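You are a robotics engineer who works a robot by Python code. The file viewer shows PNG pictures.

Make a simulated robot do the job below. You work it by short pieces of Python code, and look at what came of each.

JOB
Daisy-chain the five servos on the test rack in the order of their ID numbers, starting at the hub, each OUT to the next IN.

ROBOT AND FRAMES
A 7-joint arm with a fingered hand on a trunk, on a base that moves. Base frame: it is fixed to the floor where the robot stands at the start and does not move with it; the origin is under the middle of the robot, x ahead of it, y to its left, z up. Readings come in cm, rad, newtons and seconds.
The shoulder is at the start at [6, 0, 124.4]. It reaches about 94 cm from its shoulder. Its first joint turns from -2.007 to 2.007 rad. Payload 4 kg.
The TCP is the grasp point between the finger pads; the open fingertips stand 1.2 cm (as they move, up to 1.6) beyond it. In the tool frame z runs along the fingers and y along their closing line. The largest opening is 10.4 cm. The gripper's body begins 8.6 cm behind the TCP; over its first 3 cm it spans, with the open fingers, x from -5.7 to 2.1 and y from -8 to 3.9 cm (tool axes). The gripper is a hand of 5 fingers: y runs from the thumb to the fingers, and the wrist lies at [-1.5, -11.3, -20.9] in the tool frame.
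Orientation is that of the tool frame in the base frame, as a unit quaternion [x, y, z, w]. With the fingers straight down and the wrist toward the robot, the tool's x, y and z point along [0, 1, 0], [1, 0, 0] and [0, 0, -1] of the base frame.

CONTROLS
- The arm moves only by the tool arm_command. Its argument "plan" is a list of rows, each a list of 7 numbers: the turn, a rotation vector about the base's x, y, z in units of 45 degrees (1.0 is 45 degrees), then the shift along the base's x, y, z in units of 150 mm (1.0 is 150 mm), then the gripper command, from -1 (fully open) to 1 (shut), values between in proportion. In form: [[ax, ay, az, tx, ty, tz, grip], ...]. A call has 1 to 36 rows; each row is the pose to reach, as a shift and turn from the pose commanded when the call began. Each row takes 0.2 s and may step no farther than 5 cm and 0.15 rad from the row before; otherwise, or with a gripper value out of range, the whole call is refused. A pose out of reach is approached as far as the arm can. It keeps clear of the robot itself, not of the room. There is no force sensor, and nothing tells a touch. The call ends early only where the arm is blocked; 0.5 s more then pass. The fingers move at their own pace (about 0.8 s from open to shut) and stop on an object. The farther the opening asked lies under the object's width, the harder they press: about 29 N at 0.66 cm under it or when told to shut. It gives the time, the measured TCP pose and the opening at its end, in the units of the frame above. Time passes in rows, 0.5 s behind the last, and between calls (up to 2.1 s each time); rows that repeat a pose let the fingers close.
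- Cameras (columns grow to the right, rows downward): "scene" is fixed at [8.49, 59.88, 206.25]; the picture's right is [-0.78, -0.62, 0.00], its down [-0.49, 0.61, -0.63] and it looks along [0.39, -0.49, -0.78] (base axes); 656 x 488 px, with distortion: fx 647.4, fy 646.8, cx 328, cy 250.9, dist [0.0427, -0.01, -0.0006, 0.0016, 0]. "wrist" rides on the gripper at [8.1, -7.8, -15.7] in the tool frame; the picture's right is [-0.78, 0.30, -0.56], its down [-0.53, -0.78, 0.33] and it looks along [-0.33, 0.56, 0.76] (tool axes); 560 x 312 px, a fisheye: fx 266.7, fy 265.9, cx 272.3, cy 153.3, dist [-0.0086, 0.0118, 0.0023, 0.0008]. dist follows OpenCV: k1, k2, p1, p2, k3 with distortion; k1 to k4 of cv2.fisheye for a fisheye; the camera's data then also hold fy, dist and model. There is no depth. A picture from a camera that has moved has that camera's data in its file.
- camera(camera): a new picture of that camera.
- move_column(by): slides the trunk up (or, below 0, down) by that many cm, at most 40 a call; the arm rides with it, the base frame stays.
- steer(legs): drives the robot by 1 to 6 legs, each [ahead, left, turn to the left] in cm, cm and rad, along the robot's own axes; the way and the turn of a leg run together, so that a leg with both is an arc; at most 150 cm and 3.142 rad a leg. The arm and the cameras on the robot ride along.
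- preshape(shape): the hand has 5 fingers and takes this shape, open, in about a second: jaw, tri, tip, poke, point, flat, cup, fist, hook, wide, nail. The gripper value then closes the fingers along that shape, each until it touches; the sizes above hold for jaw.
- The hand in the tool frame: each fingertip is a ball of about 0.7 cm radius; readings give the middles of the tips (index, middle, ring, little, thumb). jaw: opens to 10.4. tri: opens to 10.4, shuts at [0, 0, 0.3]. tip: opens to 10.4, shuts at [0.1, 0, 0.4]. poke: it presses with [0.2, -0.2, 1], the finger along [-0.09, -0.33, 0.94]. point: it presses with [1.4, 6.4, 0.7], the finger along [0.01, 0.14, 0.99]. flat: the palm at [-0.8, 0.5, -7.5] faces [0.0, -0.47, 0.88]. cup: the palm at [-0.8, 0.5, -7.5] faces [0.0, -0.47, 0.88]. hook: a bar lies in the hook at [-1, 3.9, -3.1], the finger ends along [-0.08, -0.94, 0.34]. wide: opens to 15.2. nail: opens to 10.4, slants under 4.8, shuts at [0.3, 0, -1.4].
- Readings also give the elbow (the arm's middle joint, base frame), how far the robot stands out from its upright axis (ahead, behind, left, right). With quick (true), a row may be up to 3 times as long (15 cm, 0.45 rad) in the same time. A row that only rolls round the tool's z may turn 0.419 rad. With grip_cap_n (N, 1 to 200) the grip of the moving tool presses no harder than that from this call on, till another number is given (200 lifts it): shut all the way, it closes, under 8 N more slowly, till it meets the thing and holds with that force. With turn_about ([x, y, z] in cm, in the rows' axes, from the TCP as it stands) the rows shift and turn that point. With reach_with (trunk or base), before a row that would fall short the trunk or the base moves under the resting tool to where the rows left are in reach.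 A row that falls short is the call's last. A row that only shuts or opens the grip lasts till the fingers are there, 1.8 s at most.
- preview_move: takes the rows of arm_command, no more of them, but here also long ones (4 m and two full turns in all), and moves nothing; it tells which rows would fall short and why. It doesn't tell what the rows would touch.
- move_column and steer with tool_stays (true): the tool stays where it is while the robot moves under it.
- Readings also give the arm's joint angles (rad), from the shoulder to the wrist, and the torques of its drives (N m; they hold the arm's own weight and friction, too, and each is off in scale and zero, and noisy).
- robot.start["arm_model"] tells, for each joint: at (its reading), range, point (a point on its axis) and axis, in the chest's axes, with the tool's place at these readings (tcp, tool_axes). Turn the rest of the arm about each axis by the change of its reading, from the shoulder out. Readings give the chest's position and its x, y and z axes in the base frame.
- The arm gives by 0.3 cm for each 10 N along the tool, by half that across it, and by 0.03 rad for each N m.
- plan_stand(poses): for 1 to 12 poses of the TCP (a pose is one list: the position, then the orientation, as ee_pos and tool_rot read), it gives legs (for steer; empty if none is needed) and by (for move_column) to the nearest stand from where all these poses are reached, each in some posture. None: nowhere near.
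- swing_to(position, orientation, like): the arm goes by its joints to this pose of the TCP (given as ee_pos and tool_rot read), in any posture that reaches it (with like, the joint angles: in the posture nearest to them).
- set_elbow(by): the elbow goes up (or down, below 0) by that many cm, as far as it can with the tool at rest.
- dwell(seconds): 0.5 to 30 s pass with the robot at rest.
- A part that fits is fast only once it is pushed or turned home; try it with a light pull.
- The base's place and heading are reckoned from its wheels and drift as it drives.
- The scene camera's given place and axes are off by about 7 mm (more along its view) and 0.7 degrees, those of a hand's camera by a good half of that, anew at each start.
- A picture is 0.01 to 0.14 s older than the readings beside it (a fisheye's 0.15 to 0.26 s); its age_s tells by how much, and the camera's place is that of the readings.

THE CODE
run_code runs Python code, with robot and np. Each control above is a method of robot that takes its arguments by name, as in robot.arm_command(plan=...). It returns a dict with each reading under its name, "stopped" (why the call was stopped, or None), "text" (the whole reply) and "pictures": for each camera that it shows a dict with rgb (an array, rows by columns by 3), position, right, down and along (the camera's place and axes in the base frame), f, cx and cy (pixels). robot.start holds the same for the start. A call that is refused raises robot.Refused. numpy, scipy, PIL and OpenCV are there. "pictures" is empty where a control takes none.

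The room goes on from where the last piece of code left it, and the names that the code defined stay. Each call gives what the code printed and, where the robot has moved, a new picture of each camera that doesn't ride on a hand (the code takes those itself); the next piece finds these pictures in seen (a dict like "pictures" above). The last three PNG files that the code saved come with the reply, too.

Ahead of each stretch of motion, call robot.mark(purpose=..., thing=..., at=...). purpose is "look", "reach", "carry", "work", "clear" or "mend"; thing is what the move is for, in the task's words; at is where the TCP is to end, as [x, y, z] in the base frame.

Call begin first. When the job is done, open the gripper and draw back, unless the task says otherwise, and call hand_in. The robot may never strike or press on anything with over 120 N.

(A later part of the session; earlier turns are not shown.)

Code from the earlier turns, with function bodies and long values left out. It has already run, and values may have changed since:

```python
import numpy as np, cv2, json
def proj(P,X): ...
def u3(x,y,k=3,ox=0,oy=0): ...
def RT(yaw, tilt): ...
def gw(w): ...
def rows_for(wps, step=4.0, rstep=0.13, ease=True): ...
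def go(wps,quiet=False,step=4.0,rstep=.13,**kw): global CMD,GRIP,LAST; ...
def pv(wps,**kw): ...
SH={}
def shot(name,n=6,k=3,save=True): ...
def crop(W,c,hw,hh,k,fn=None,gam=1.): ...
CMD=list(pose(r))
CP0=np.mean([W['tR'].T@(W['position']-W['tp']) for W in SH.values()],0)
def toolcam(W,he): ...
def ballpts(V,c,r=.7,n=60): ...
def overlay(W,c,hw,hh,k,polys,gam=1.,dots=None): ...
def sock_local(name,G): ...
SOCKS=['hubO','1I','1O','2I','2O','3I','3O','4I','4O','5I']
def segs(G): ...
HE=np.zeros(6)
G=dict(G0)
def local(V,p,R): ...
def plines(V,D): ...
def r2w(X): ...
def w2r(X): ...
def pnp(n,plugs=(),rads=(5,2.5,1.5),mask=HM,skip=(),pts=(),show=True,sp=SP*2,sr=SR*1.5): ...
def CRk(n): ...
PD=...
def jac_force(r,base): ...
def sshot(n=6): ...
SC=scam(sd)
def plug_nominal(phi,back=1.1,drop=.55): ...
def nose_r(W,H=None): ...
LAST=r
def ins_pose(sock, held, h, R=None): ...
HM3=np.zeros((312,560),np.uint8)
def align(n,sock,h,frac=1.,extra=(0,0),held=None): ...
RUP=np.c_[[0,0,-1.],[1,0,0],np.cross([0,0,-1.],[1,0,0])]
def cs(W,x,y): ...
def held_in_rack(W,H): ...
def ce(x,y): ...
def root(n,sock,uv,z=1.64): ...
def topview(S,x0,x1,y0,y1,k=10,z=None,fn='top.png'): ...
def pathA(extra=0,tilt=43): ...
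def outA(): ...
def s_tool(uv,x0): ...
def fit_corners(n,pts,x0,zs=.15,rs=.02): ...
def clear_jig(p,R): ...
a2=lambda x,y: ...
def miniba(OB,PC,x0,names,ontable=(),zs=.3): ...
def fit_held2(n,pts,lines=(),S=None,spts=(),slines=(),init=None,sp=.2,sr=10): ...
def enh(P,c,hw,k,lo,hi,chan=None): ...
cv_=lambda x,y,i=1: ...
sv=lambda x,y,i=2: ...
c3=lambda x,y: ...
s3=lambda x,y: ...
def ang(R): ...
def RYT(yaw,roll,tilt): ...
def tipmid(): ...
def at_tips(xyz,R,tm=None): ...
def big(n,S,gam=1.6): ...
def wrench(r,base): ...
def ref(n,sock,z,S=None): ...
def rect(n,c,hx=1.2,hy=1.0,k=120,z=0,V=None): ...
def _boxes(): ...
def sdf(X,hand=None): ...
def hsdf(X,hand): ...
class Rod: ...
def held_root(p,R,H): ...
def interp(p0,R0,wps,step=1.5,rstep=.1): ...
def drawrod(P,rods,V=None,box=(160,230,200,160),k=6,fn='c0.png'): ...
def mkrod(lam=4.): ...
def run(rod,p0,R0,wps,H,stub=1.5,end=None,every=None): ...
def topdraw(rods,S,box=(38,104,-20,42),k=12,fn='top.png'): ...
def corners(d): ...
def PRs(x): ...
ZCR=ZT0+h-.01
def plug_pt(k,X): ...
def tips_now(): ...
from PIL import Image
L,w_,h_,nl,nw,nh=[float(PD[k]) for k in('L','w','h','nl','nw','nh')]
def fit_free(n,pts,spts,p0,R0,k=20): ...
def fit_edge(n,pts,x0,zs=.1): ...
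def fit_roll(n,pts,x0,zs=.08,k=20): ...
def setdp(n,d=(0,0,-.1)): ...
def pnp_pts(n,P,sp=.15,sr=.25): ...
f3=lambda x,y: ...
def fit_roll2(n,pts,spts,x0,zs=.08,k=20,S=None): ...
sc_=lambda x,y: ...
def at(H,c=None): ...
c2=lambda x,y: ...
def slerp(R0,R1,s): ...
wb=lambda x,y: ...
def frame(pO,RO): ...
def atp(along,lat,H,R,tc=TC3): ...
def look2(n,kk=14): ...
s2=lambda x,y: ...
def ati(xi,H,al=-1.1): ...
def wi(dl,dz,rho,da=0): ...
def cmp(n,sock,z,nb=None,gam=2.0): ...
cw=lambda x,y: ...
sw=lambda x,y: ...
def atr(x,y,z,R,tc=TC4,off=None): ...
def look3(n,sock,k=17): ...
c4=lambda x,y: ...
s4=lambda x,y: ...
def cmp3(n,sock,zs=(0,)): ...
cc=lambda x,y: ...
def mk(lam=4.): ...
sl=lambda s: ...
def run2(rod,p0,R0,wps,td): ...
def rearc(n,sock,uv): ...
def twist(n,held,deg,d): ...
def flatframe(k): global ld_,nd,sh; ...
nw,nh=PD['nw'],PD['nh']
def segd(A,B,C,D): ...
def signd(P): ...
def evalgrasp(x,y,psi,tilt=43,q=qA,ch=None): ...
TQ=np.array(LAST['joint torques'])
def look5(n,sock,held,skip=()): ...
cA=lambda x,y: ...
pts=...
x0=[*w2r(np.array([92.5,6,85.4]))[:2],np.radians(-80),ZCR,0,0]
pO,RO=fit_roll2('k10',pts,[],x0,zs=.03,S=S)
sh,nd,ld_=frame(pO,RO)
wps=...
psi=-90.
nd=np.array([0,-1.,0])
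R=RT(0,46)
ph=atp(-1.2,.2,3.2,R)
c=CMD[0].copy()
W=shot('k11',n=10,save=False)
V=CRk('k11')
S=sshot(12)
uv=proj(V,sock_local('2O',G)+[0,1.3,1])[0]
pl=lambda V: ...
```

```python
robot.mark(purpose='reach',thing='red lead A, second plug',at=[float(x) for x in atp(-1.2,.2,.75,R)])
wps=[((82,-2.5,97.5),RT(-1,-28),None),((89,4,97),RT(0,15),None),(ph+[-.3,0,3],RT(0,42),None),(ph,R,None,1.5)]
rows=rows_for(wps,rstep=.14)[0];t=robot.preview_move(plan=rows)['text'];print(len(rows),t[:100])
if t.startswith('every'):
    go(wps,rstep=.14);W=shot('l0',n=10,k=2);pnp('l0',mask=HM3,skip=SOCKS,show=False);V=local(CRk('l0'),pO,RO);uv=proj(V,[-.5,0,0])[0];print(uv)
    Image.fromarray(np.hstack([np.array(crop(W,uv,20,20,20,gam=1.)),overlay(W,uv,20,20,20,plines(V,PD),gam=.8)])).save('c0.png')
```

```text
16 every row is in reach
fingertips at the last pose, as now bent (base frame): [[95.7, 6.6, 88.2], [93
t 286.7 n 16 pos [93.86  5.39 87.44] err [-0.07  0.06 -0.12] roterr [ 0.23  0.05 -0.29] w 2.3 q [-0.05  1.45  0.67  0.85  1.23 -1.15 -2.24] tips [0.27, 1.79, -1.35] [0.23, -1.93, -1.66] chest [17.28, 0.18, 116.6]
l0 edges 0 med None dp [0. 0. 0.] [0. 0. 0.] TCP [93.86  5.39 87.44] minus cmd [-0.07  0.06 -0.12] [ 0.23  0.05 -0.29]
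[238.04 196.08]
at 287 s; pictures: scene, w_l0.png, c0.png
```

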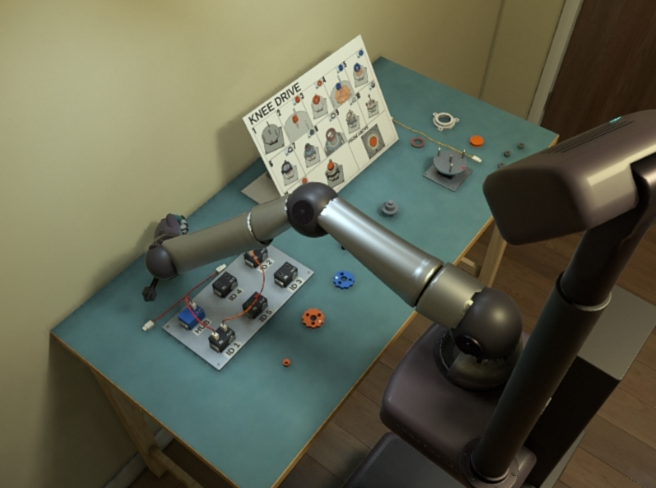

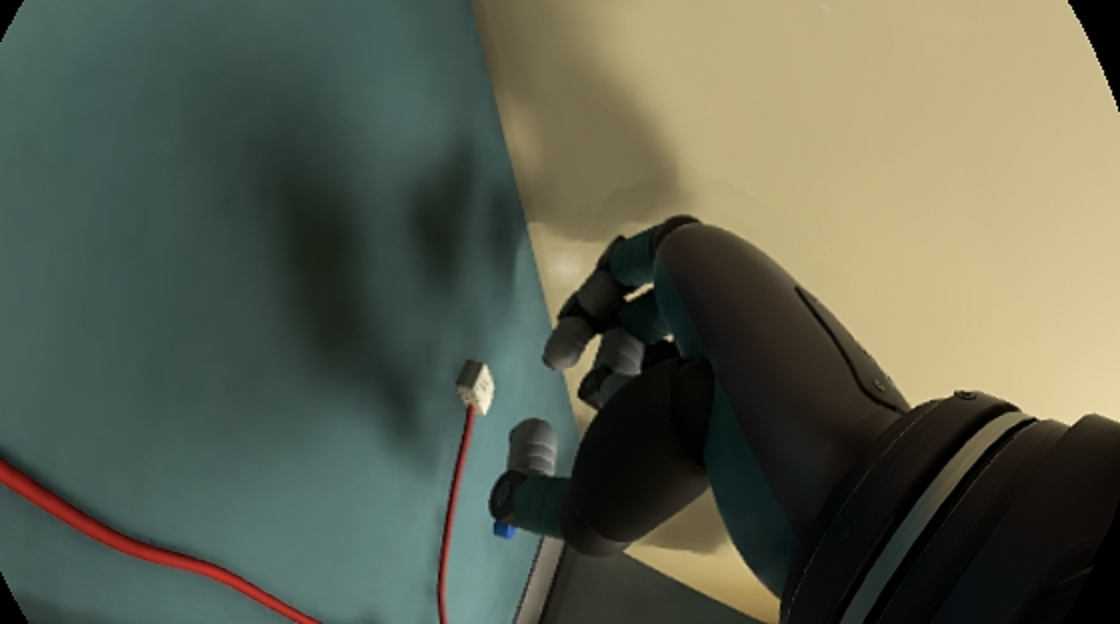

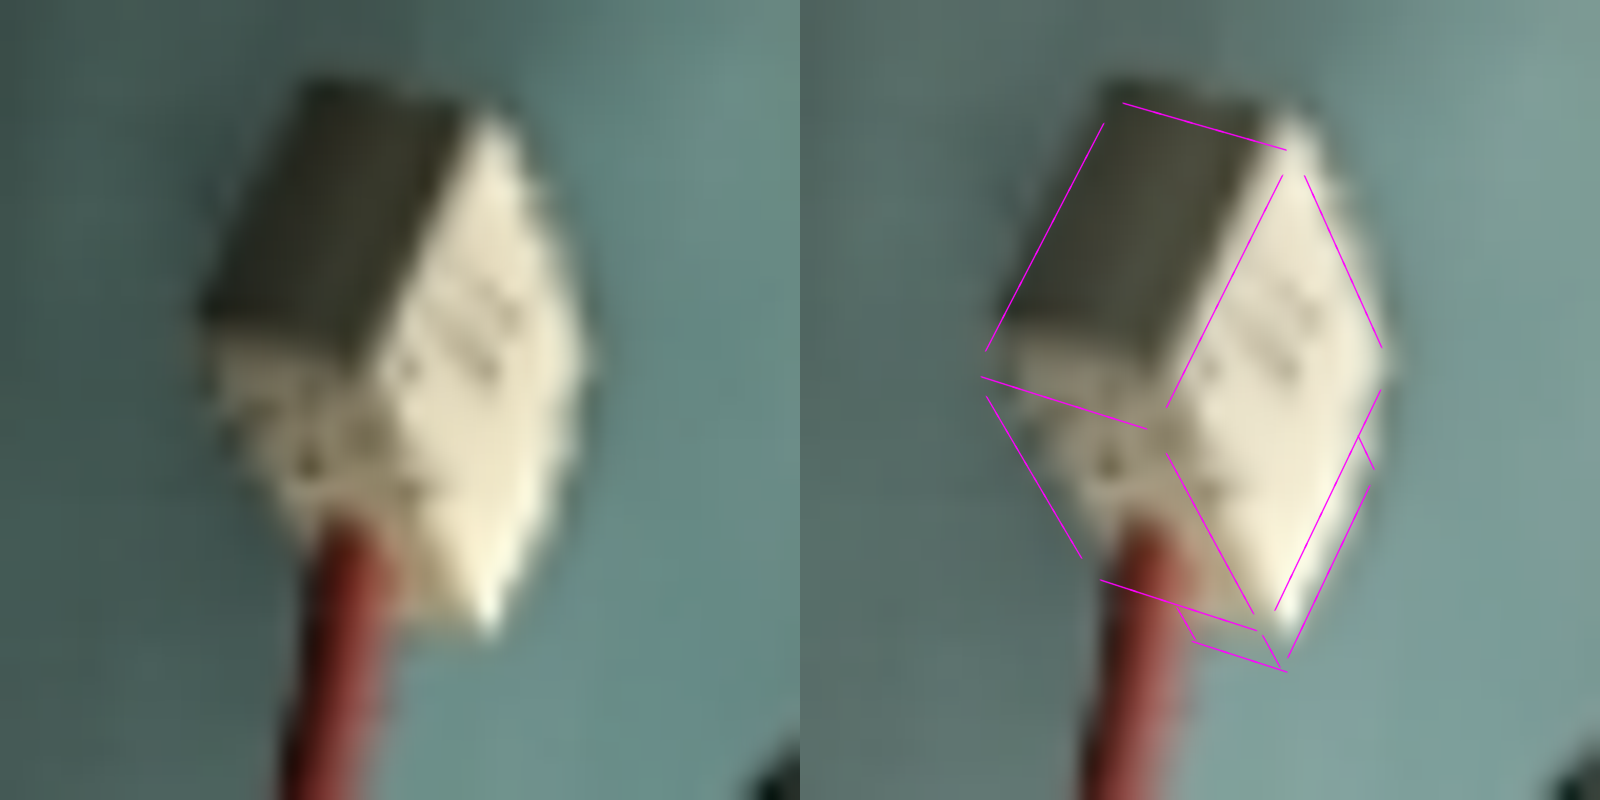

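```python
cA=lambda x,y:u3(x,y,20,218,176);sh0=sh.copy()
pts=[((-L,w_,h_),cA(490,103)),((-L,w_,-h_),cA(308,72)),((-L,-w_,h_),cA(365,370)),((-L,-w_,-h_),cA(192,325)),((0,w_,h_),cA(598,355)),((nl,-nw,nh),cA(490,648))]
pO,RO=fit_roll2('l0',pts,[],[*pO[:2],np.radians(-92),ZCR,0,0],zs=.08)
sh,nd,ld_=frame(pO,RO);psi=np.degrees(np.arctan2(nd[1],nd[0]));print(sh-sh0)
# slide along the camera ray to the earlier along-position
cam=r2w(CRk('l0')['position']);d=(sh-cam)*[1,1,0];d/=np.linalg.norm(d);sh=sh+.6*d*((sh0-sh)@nd)/(d@nd);print(sh)
R=RT(psi+90+.3,46);OFF3=np.array([-.03,.03,-.1]);TQ=np.array(LAST['joint torques'])
go([(atp(-1.2,.2,1.4,R),R,None,1.),(atp(-1.2,.2,.5,R),R,None,.3)],grip_cap_n=6);print('F',jac_force(LAST,TQ))
W=shot('l1',n=8,save=False);setdp('l1',(0,0,0));pO[:2]=w2r(sh)[:2];pO[2]=ZCR;V=local(CRk('l1'),pO,RO);Vt=toolcam(W,HE)
Image.fromarray(np.hstack([np.array(crop(W,(268,194),30,34,13,gam=.6)),overlay(W,(268,194),30,34,13,plines(V,PD)+[ballpts(Vt,W['tips'][i]) for i in(0,4)],gam=.6)])).save('c0.png')
t=w2r(W['vp']+W['tips'][[0,4]]@W['vR'].T);print((t-pO)@RO)
```

```text
res [-0.4 -0.4  0.3  0.1  0.6 -0.4  0.2 -0.  -0.7  0.4 -0.6 -0.8  0.4  0.9] world [93.81  5.21 85.41] psi -93.33348580540903 pitch roll [-1.79  0.73]
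tips in plug [-1.34  1.8   2.8  -1.33 -1.92  3.1 ] | along, lateral, height [-1.43  1.77  3.13 -1.43 -1.96  3.37]
[ 0.15 -0.15 -0.07]
[93.77  5.3  85.41]
t 288.2 n 5 pos [94.04  5.32 84.94] err [-0.04  0.1   0.08] roterr [-0.32 -0.3  -0.18] w 2.22 q [-0.09  1.53  0.67  0.73  1.24 -1.16 -2.24] tips [0.27, 1.79, -1.35] [0.17, -1.78, -1.54] chest [17.22, 0.23, 116.68]
F [-0.34 -0.89  5.37]
[[-1.19  2.05  0.27]
 [-1.25 -1.52  0.5 ]]
at 288 s; pictures: scene, c1.png, c0.png
```

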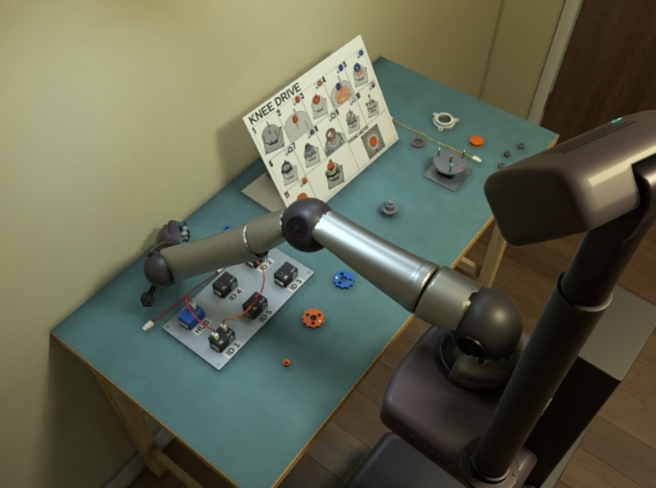

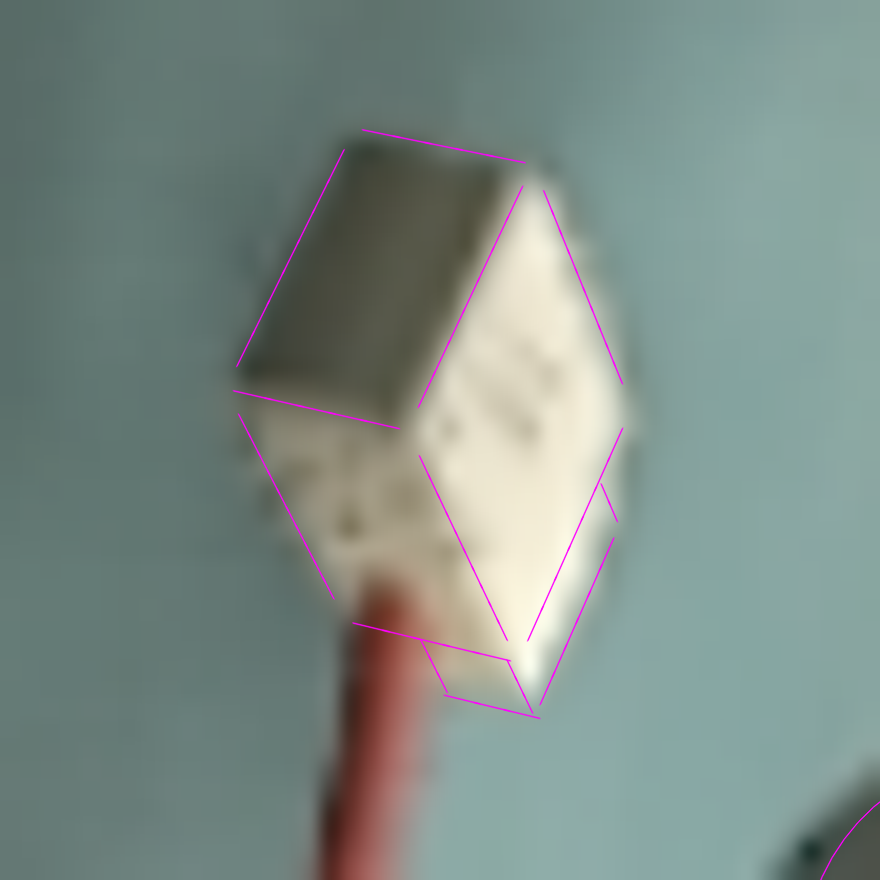

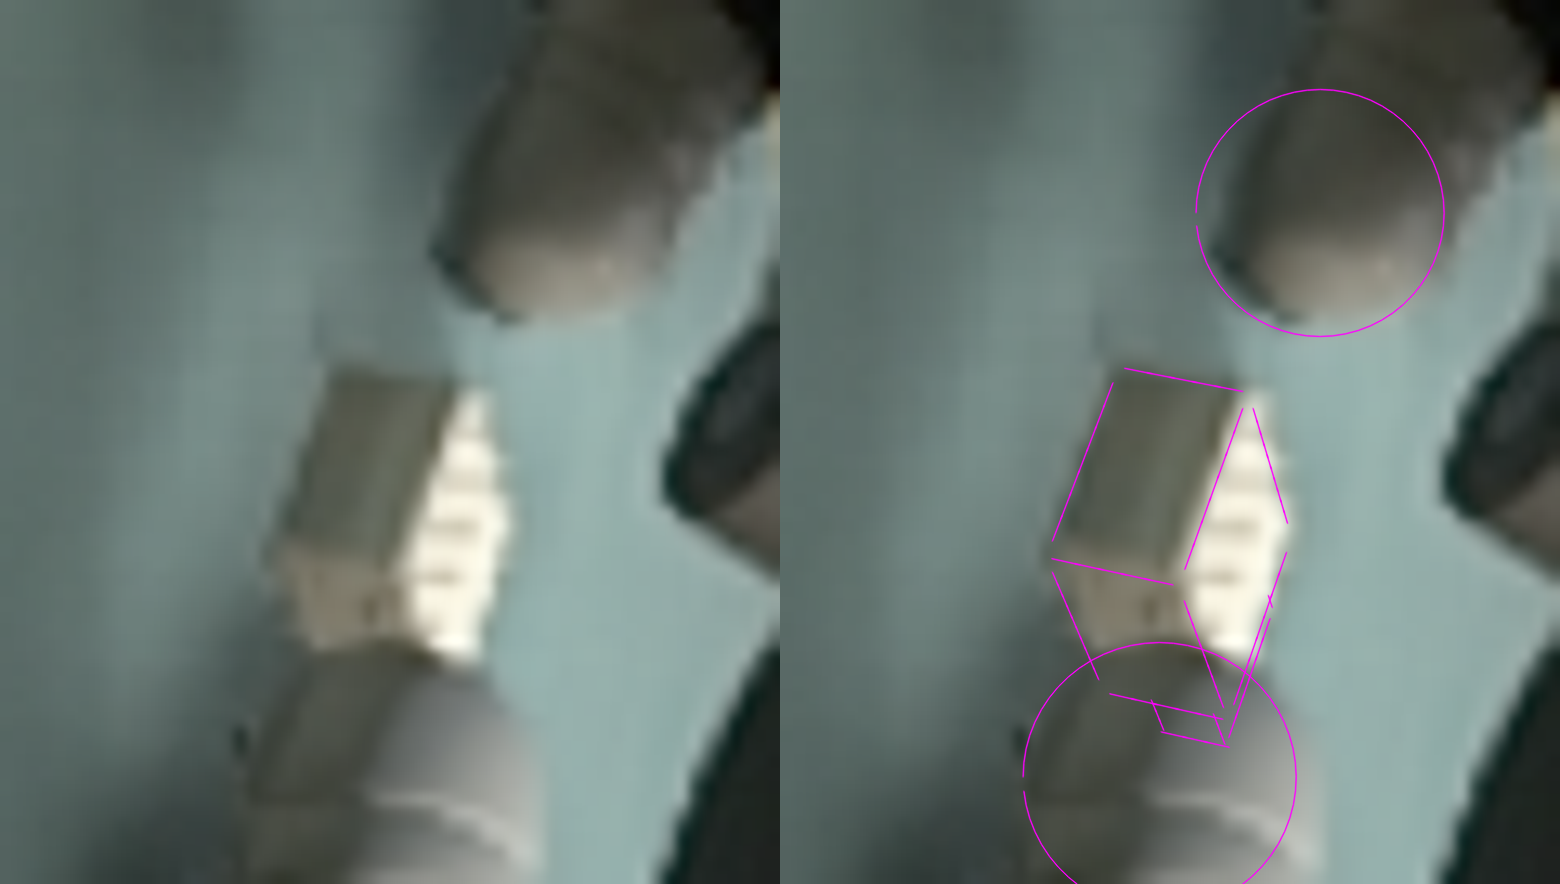

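```python
go([(CMD[0]+[0,0,-.06],None,None),(None,None,1.),(None,None,1.)],grip_cap_n=6);print('F',jac_force(LAST,TQ))
Hn=plug_nominal(46,1.25,.43);Hn=(Hn[0]+[0,-.3,0],Hn[1]);pins,Rins=ins_pose('3I',Hn,1.0);print(pins,ang(Rins))
W=shot('l2',n=6,save=False);Vt=toolcam(W,HE);im0=overlay(W,(268,194),30,34,13,plines(local(Vt,*Hn),PD),gam=.6)
if .5<LAST['gripper_width']<1.45:
    robot.mark(purpose='carry',thing='red lead A, second plug to ID 3 IN',at=[float(x) for x in pins])
    go([(CMD[0]+[0,0,2.4],None,None,.8),(CMD[0]+[-1,-.6,4.5],None,None,1.2)],grip_cap_n=6)
W=shot('l3',n=10,k=2);setdp('l3',(0,0,0));Vt=toolcam(W,HE)
Image.fromarray(np.hstack([im0,overlay(W,(268,194),30,34,13,plines(local(Vt,*Hn),PD),gam=.6)])).save('c0.png')
```

```text
t 289.5 n 3 pos [94.22  5.29 84.84] err [0.14 0.07 0.04] roterr [ 0.19 -0.16 -0.25] w 1.26 q [-0.09  1.53  0.67  0.72  1.24 -1.16 -2.24] tips [0.29, 1.24, -1.48] [0.23, -1.1, -1.76] chest [17.26, 0.23, 116.67]
F [ 3.2  -0.54  4.42]
[70.59  0.02 90.46] yaw 2.2 roll 0.0 tilt -44.0
t 291.2 n 6 pos [93.07  4.64 89.17] err [-0.01  0.02 -0.13] roterr [ 0.05 -0.1  -0.09] w 1.05 q [-0.04  1.41  0.68  0.88  1.26 -1.2  -2.23] tips [0.37, 1.24, -1.46] [0.27, -1.21, -1.59] chest [17.26, 0.27, 116.6]
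at 291 s; pictures: scene, w_l3.png, c0.png
```

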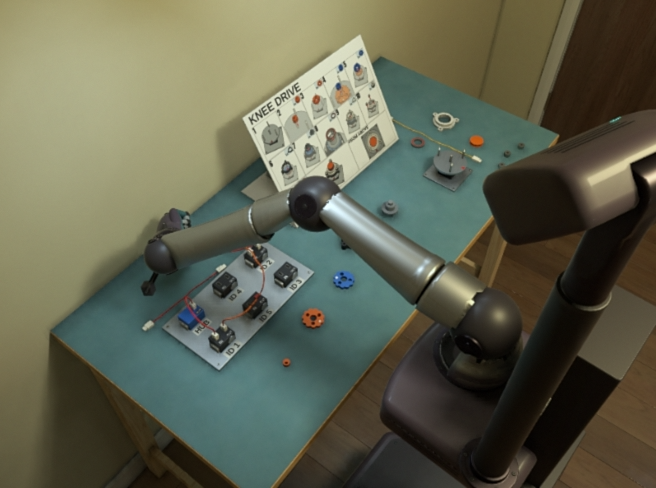

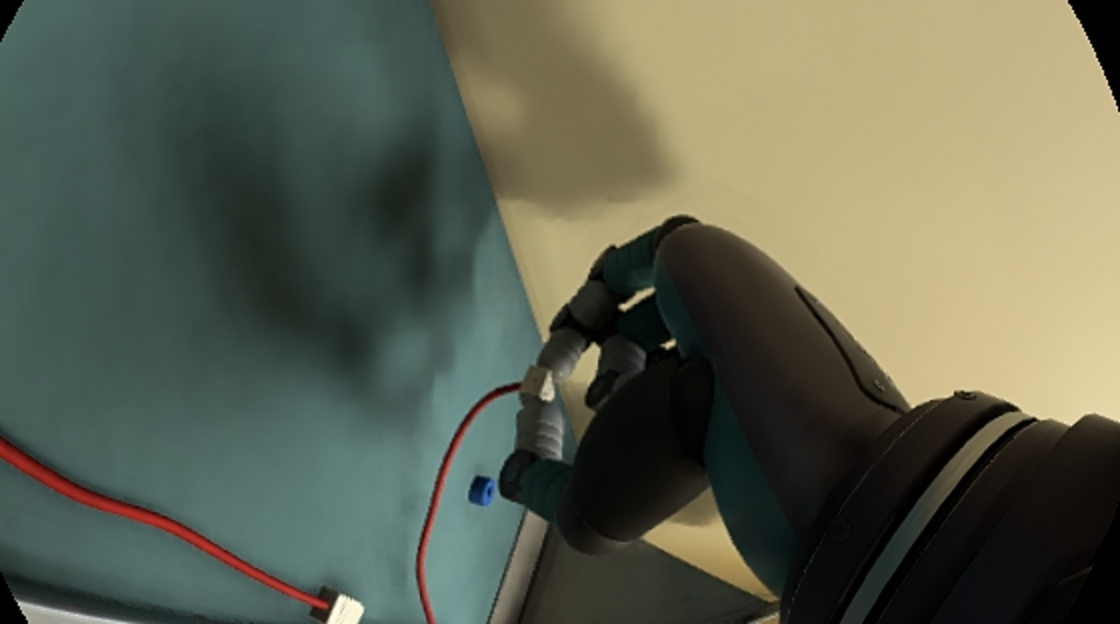

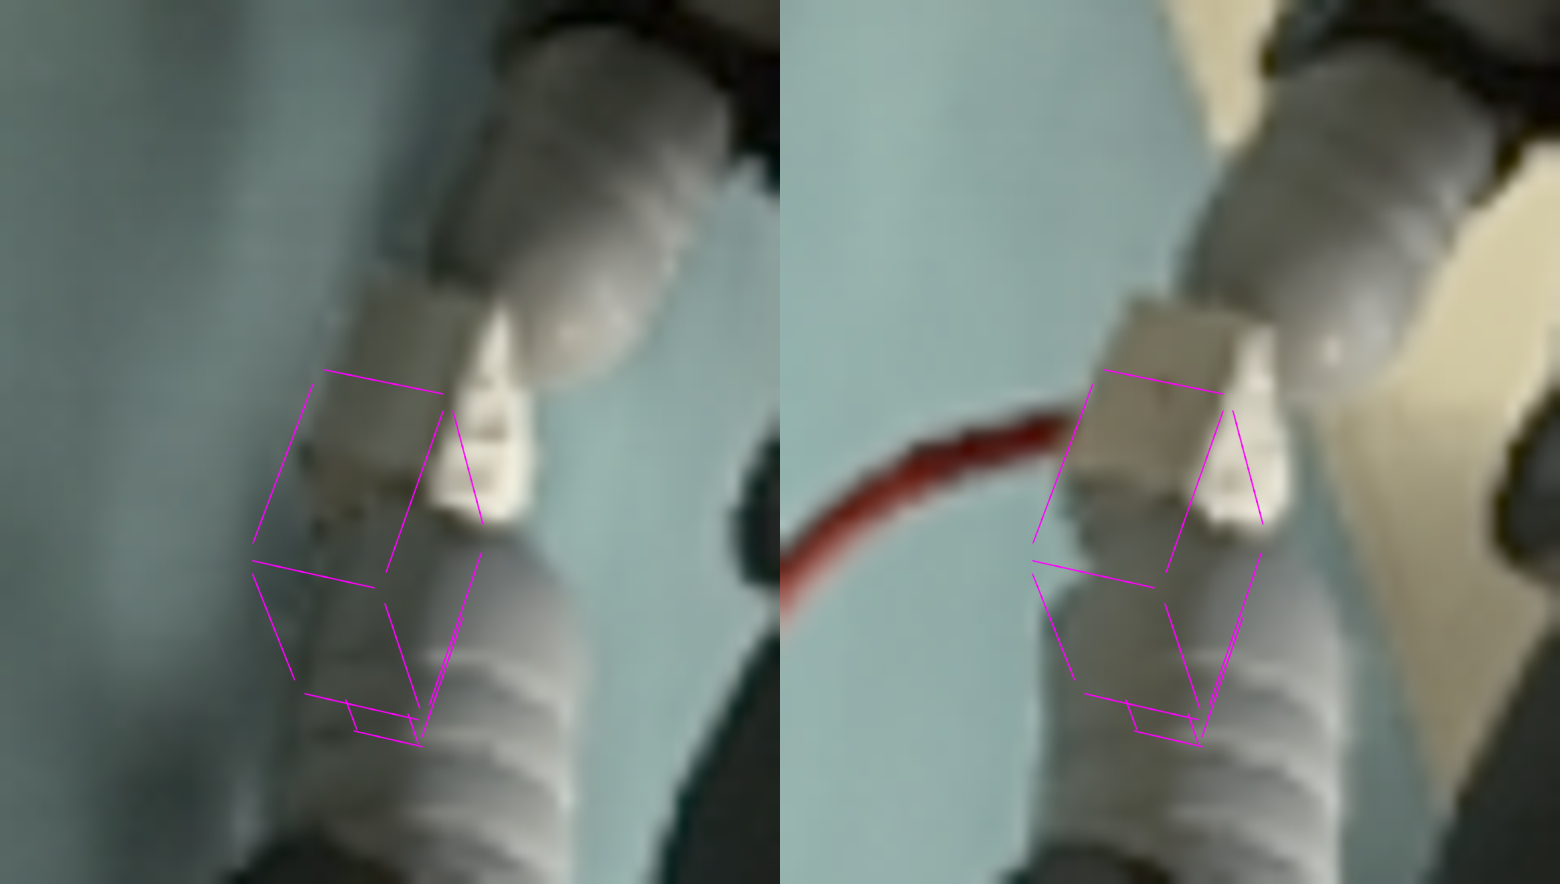

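```python
cA=lambda x,y:u3(x-780,y,13,238,160)
pts=[((-L,w_,-h_),cA(1135,292),.4),((-L,w_,h_),cA(1258,320),.4),((-L,-w_,h_),cA(1187,508),.4),((-L,-w_,-h_),cA(1058,480),.4),((0,w_,h_),cA(1295,480),.6)]
W=SH['l3'];W['so']=np.array([0,0]);Hl=fit_held2('l3',pts,init=(Hn[0]+[0,.35,0],Hn[1]),sp=.15,sr=6)
pins,Rins=ins_pose('3I',Hl,1.3);print(pins,ang(Rins))
wps=[((88.5,2,97),RT(-1,20),None,2.6),((81,-1,104.5),RT(0,-15),None,2.6),((73.5,1,100),RT(2,-38),None,2.6),(pins+[.3,.6,2.5],Rins,None,2.4),(pins,Rins,None,1.3)]
rows=rows_for(wps,rstep=.12)[0];t=robot.preview_move(plan=rows)['text'];print(len(rows),t[:200])
```

```text
res [-0.5  0.6  0.5  0.4  0.2 -0.1 -0.3 -0.5  0.1 -0.4]
rot(roll,pitch,yaw) [ 1.12 -0.62 -1.84] sd [0.07 0.07 0.12] [1.2  1.59 1.37]
in rack: shoulder [18.55 -5.08  0.88] nose tip [18.46 -5.8   0.88] axis [-0.12 -0.99  0.01] width dir [ 0.99 -0.12  0.02]
tips in plug [-1.32  1.09  0.33 -1.26 -1.35  0.55]
[70.17  0.05 90.71] yaw 3.3 roll -1.8 tilt -44.6
20 every row is in reach
fingertips at the last pose, as now bent (base frame): [[71.3, -0.5, 91.9], [70.0, -4.4, 93.8], [69.8, -6.1, 93.2], [69.8, -7.3, 92.9], [68.9, -0.9, 91.9]]
at 291 s; pictures: scene, c1.png
```

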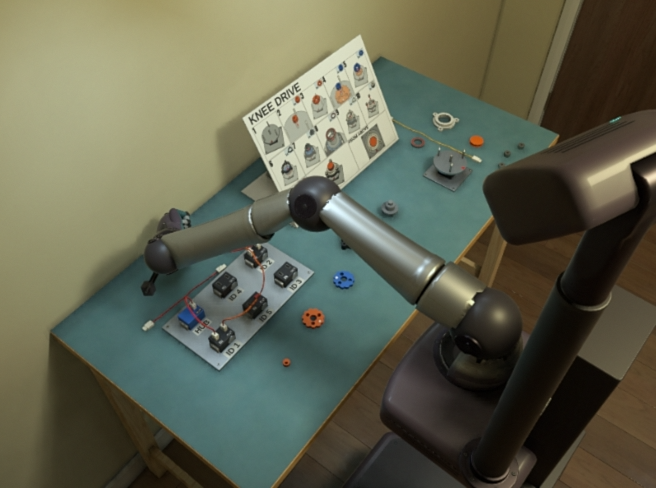

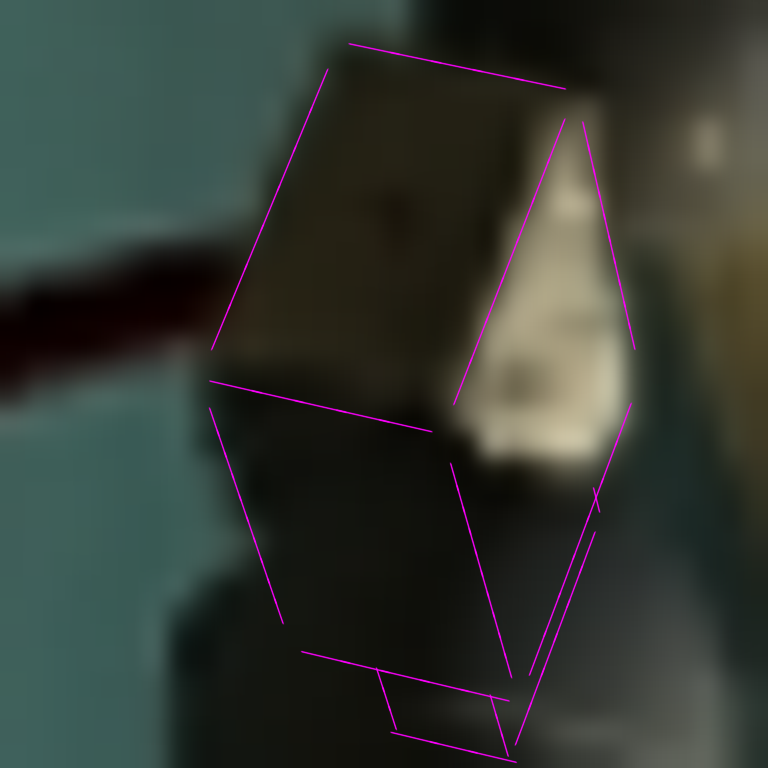

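```python
go(wps[:3],rstep=.12,grip_cap_n=6)
W=shot('l4',n=8,k=2);S=sshot();crop(S,(262,255),50,50,9,'c0.png',gam=.8)
```

```text
t 295.3 n 14 pos [73.55  0.88 99.85] err [ 0.05 -0.12 -0.15] roterr [-0.03  0.36 -0.07] w 0.94 q [ 1.23  1.36  1.39  1.86  1.95 -0.46 -2.51] tips [0.3, 1.21, -1.46] [0.27, -1.25, -1.49] chest [17.17, 0.0, 116.4]
c0.png origin 212 205 k 9
at 295 s; pictures: scene, w_l4.png, c0.png
```

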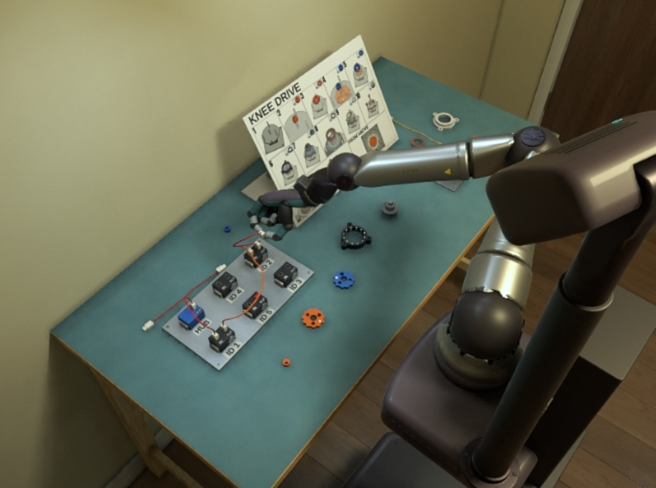

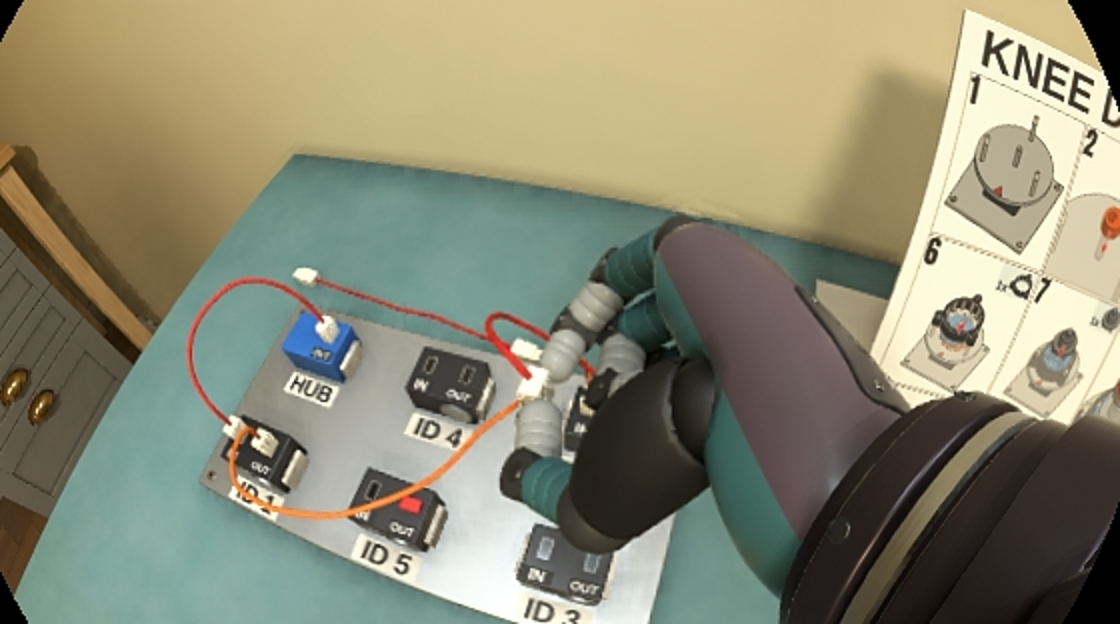

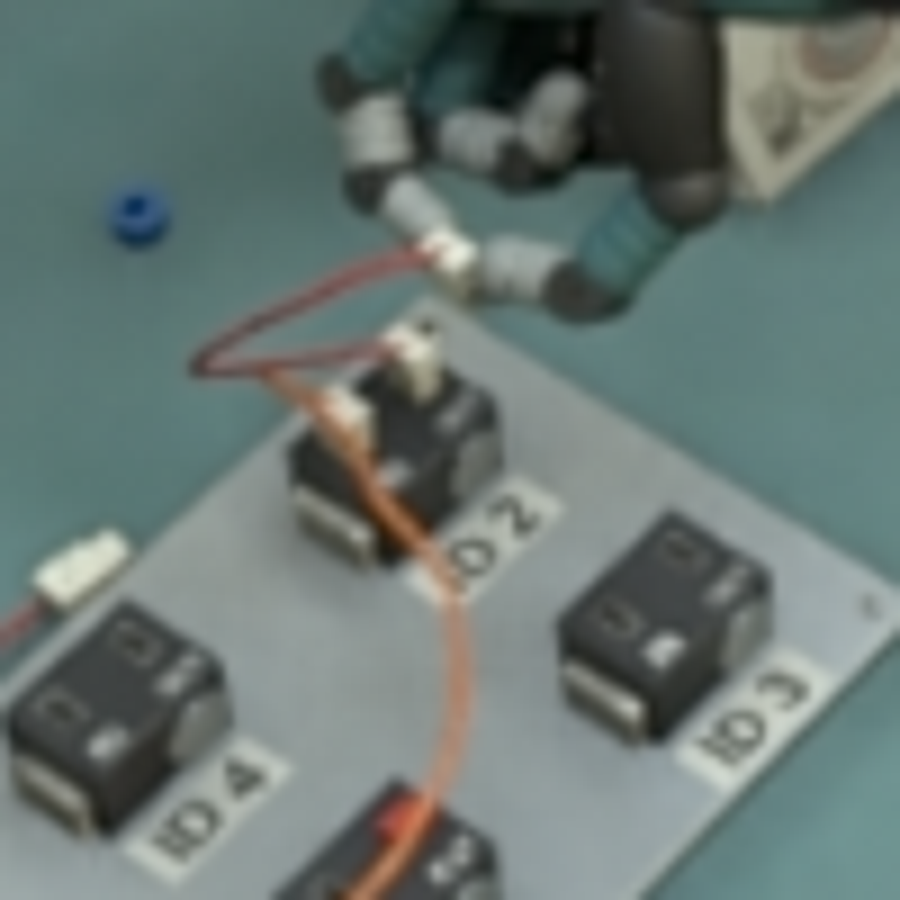

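```python
go(wps[3:],rstep=.12,grip_cap_n=6)
def look6(n,sock,held,skip=(),z=2.3):
    W=shot(n,n=10,save=False);pnp(n,mask=HM3,skip=[sock,*skip],show=False);S=sshot(14);W['S']=S;W['so']=np.round(proj(SC,sock_local(sock,G)+[0,0,z])[0]-12).astype(int)
    tip,Rp=nose_r(W,held);pr=w2r(W['vp']+W['vR']@held[0]);print('nose rel socket',tip-sock_local(sock,G),'axis',Rp[:,0],'width',Rp[:,1])
    Image.fromarray(np.hstack([np.array(crop(W,(268,196),20,20,20,gam=1.5)),np.pad(np.array(crop(S,W['so']+12,12,12,33,gam=.8)),((0,8),(0,0),(0,0)))])).save('c0.png')
    a=overlay(W,(268,196),20,20,20,plines(local(toolcam(W,HE),*held),PD),gam=1.2)
    b=overlay(S,W['so']+12,12,12,33,plines(local(SC,pr,Rp),PD)+[(proj(SC,[a_,b_]),(0,255,255)) for a_,b_,t,_,_ in segs(G) if t!='plate'],gam=.7)
    Image.fromarray(np.hstack([a,np.pad(b,((0,8),(0,0),(0,0)))])).save('c1.png');return W,S
c6=lambda x,y:u3(x,y,20,248,176)
W,S=look6('l5','3I',Hl,['2I','2O']);Image.fromarray(W['rgb'].astype(np.uint8)).resize((1120,624),Image.BICUBIC).save('w.png')
```

```text
t 297.1 n 6 pos [70.07  0.15 90.65] err [-0.1   0.1  -0.06] roterr [-0.2   0.3  -0.19] w 0.94 q [ 1.36  1.68  1.28  1.87  1.9  -0.41 -2.77] tips [0.3, 1.21, -1.46] [0.27, -1.25, -1.49] chest [17.05, -0.08, 116.62]
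l5 edges 98 med 0.14 dp [0.03 0.03 0.06] [0.04 0.03 0.05] TCP [70.1   0.18 90.71] minus cmd [-0.07  0.13  0.  ] [-0.16  0.32 -0.13]
nose rel socket [-0.07  0.13  1.3 ] axis [-0.01 -0.   -1.  ] width [ 1.   -0.   -0.01]
at 297 s; pictures: scene, c0.png, c1.png, w.png
```

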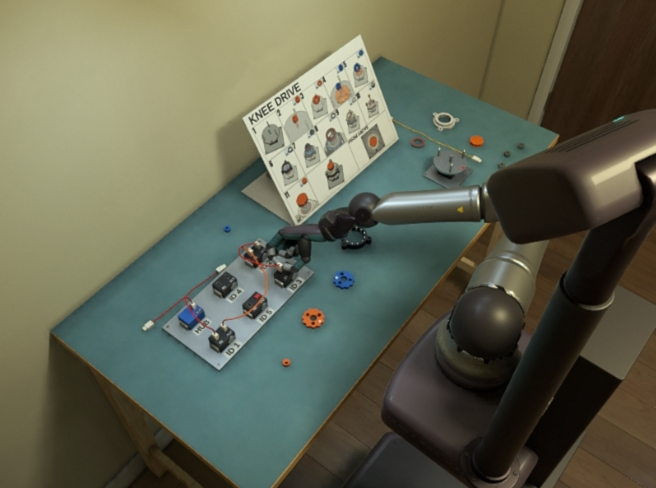

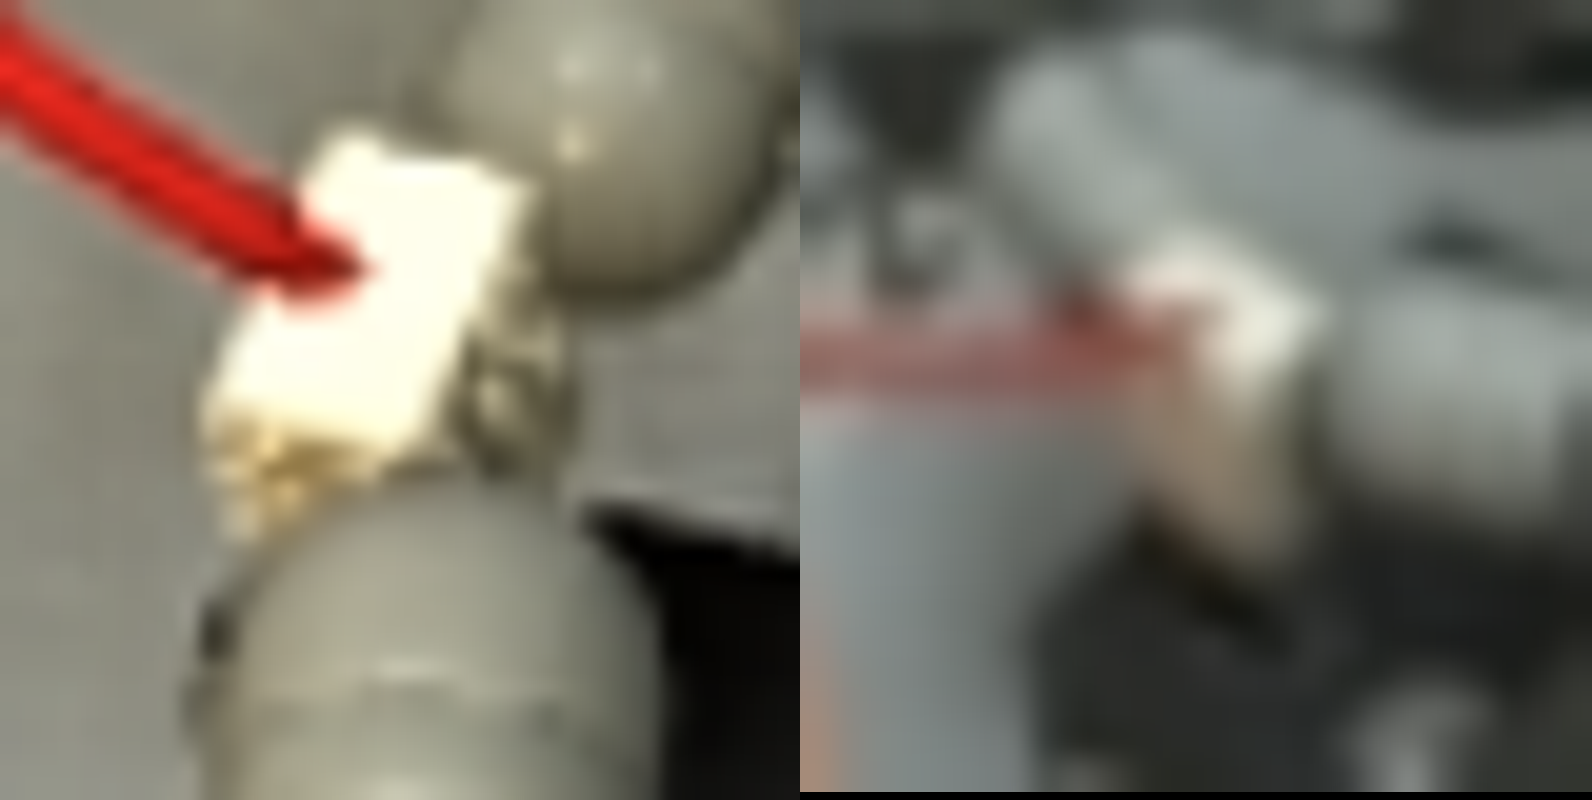

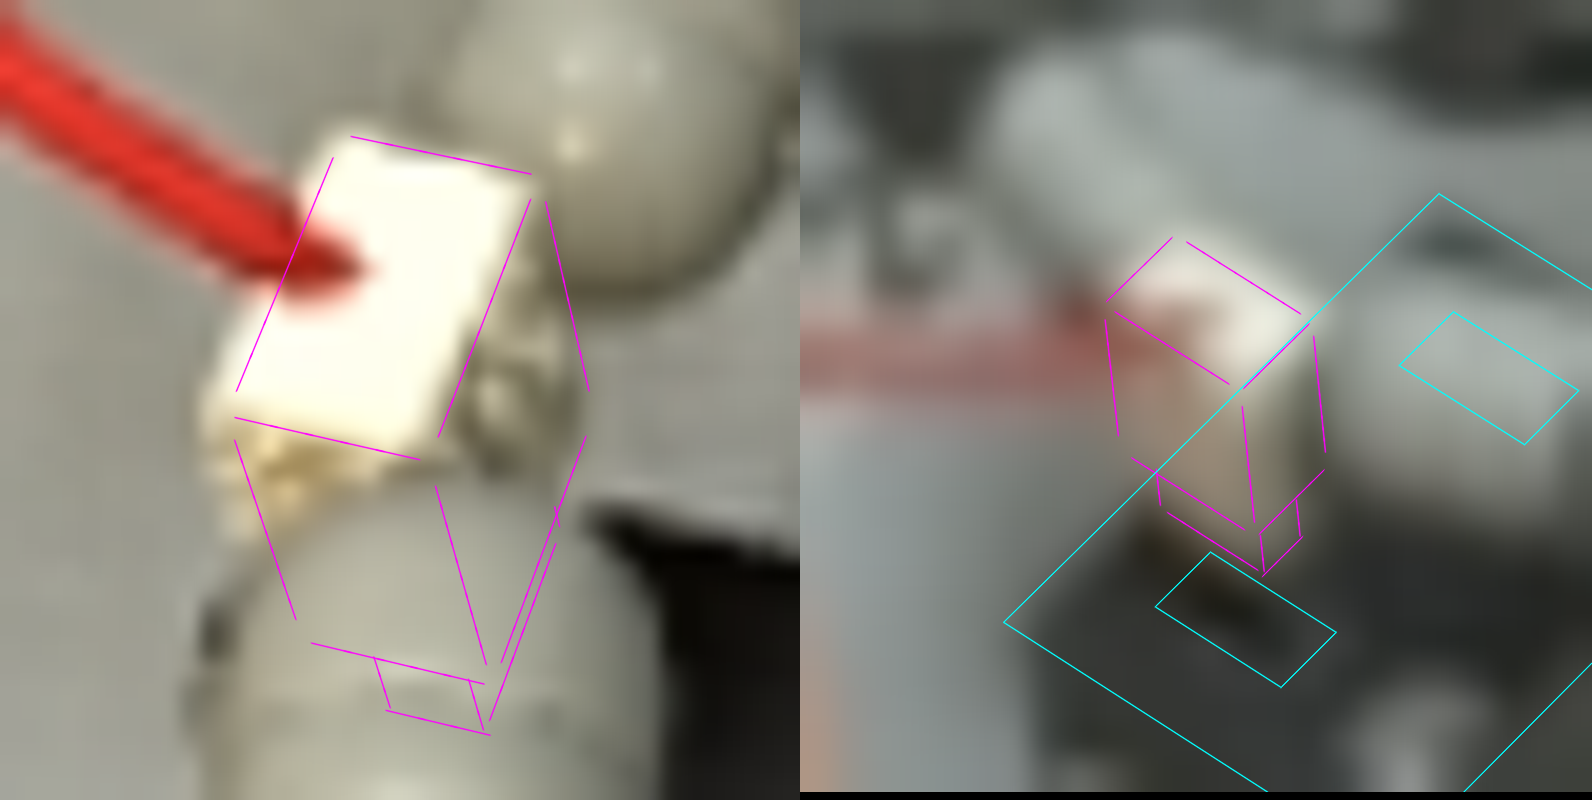

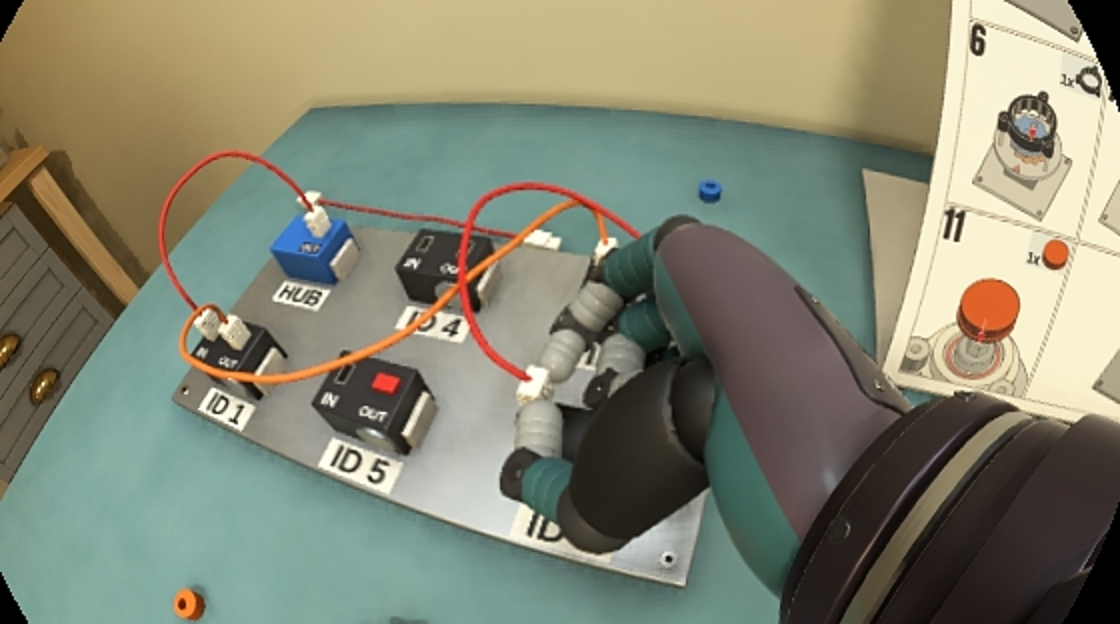

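```python
pts=[((-L,w_,-h_),c6(333,125),.35),((-L,w_,h_),c6(532,178),.35),((-L,-w_,h_),c6(408,458),.4),((-L,-w_,-h_),c6(208,412),.35),((0,w_,h_),c6(580,410),.5)]
spts=[((-L,w_,h_),s3(1185,232),.45),((-L,-w_,h_),s3(1322,315),.45),((-L,-w_,-h_),s3(1248,382),.45),((nl,-nw,-nh),s3(1262,588),.4),((0,w_,-h_),s3(1132,455),.6)]
Hl2=fit_held2('l5',pts,[((-L,-w_,-h_),(0,-w_,-h_),c6(236,530),.5)],S,spts,init=Hl,sp=.2,sr=8);print(nose_r(W,Hl2)[0]-sock_local('3I',G))
import shutil;shutil.copy('c1.png','c2.png')
p,R=align('l5','3I',.25,.6)
robot.mark(purpose='work',thing='red lead A plug into ID 3 IN',at=[float(x) for x in p-[0,0,1]])
go([(p,R,None,.45)],grip_cap_n=6);TQ=np.array(LAST['joint torques'])
W,S=look6('l6','3I',Hl2,['2I','2O'],1.3)
```

```text
res [ 0.   0.4 -0.2 -0.1  0.2  0.6 -0.1 -0.5 -0.6  0.4  0.7 -0.1 -0.2 -0.3  0.3 -0.3  0.3 -0.  -0.9 -0.5 -0.4]
rot(roll,pitch,yaw) [ 1.5   1.59 -0.08] sd [0.04 0.04 0.05] [1.03 1.18 1.05]
in rack: shoulder [-4.64 -9.01  2.15] nose tip [-4.64 -8.99  1.42] axis [-0.01  0.03 -1.  ] width dir [ 1.   -0.03 -0.01]
tips in plug [-1.17  1.14  0.38 -1.09 -1.31  0.53]
[-0.14  0.21  1.42]
turn [-0.85 -0.27  0.98] nose shift [ 0.15 -0.2  -1.17]
t 298.1 n 3 pos [70.24 -0.09 89.4 ] err [-0.08  0.05 -0.14] roterr [ 0.05  0.26 -0.25] w 0.94 q [ 1.36  1.71  1.27  1.85  1.91 -0.41 -2.83] tips [0.3, 1.21, -1.46] [0.27, -1.25, -1.49] chest [17.05, -0.08, 116.62]
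l6 edges 92 med 0.13 dp [-0.04  0.02  0.07] [ 0.14  0.   -0.08] TCP [70.2  -0.07 89.47] minus cmd [-0.11  0.07 -0.06] [ 0.19  0.26 -0.33]
nose rel socket [-0.04 -0.05  0.18] axis [-0.    0.02 -1.  ] width [ 1.   -0.01 -0.  ]
at 298 s; pictures: scene, c2.png, c0.png, c1.png
```

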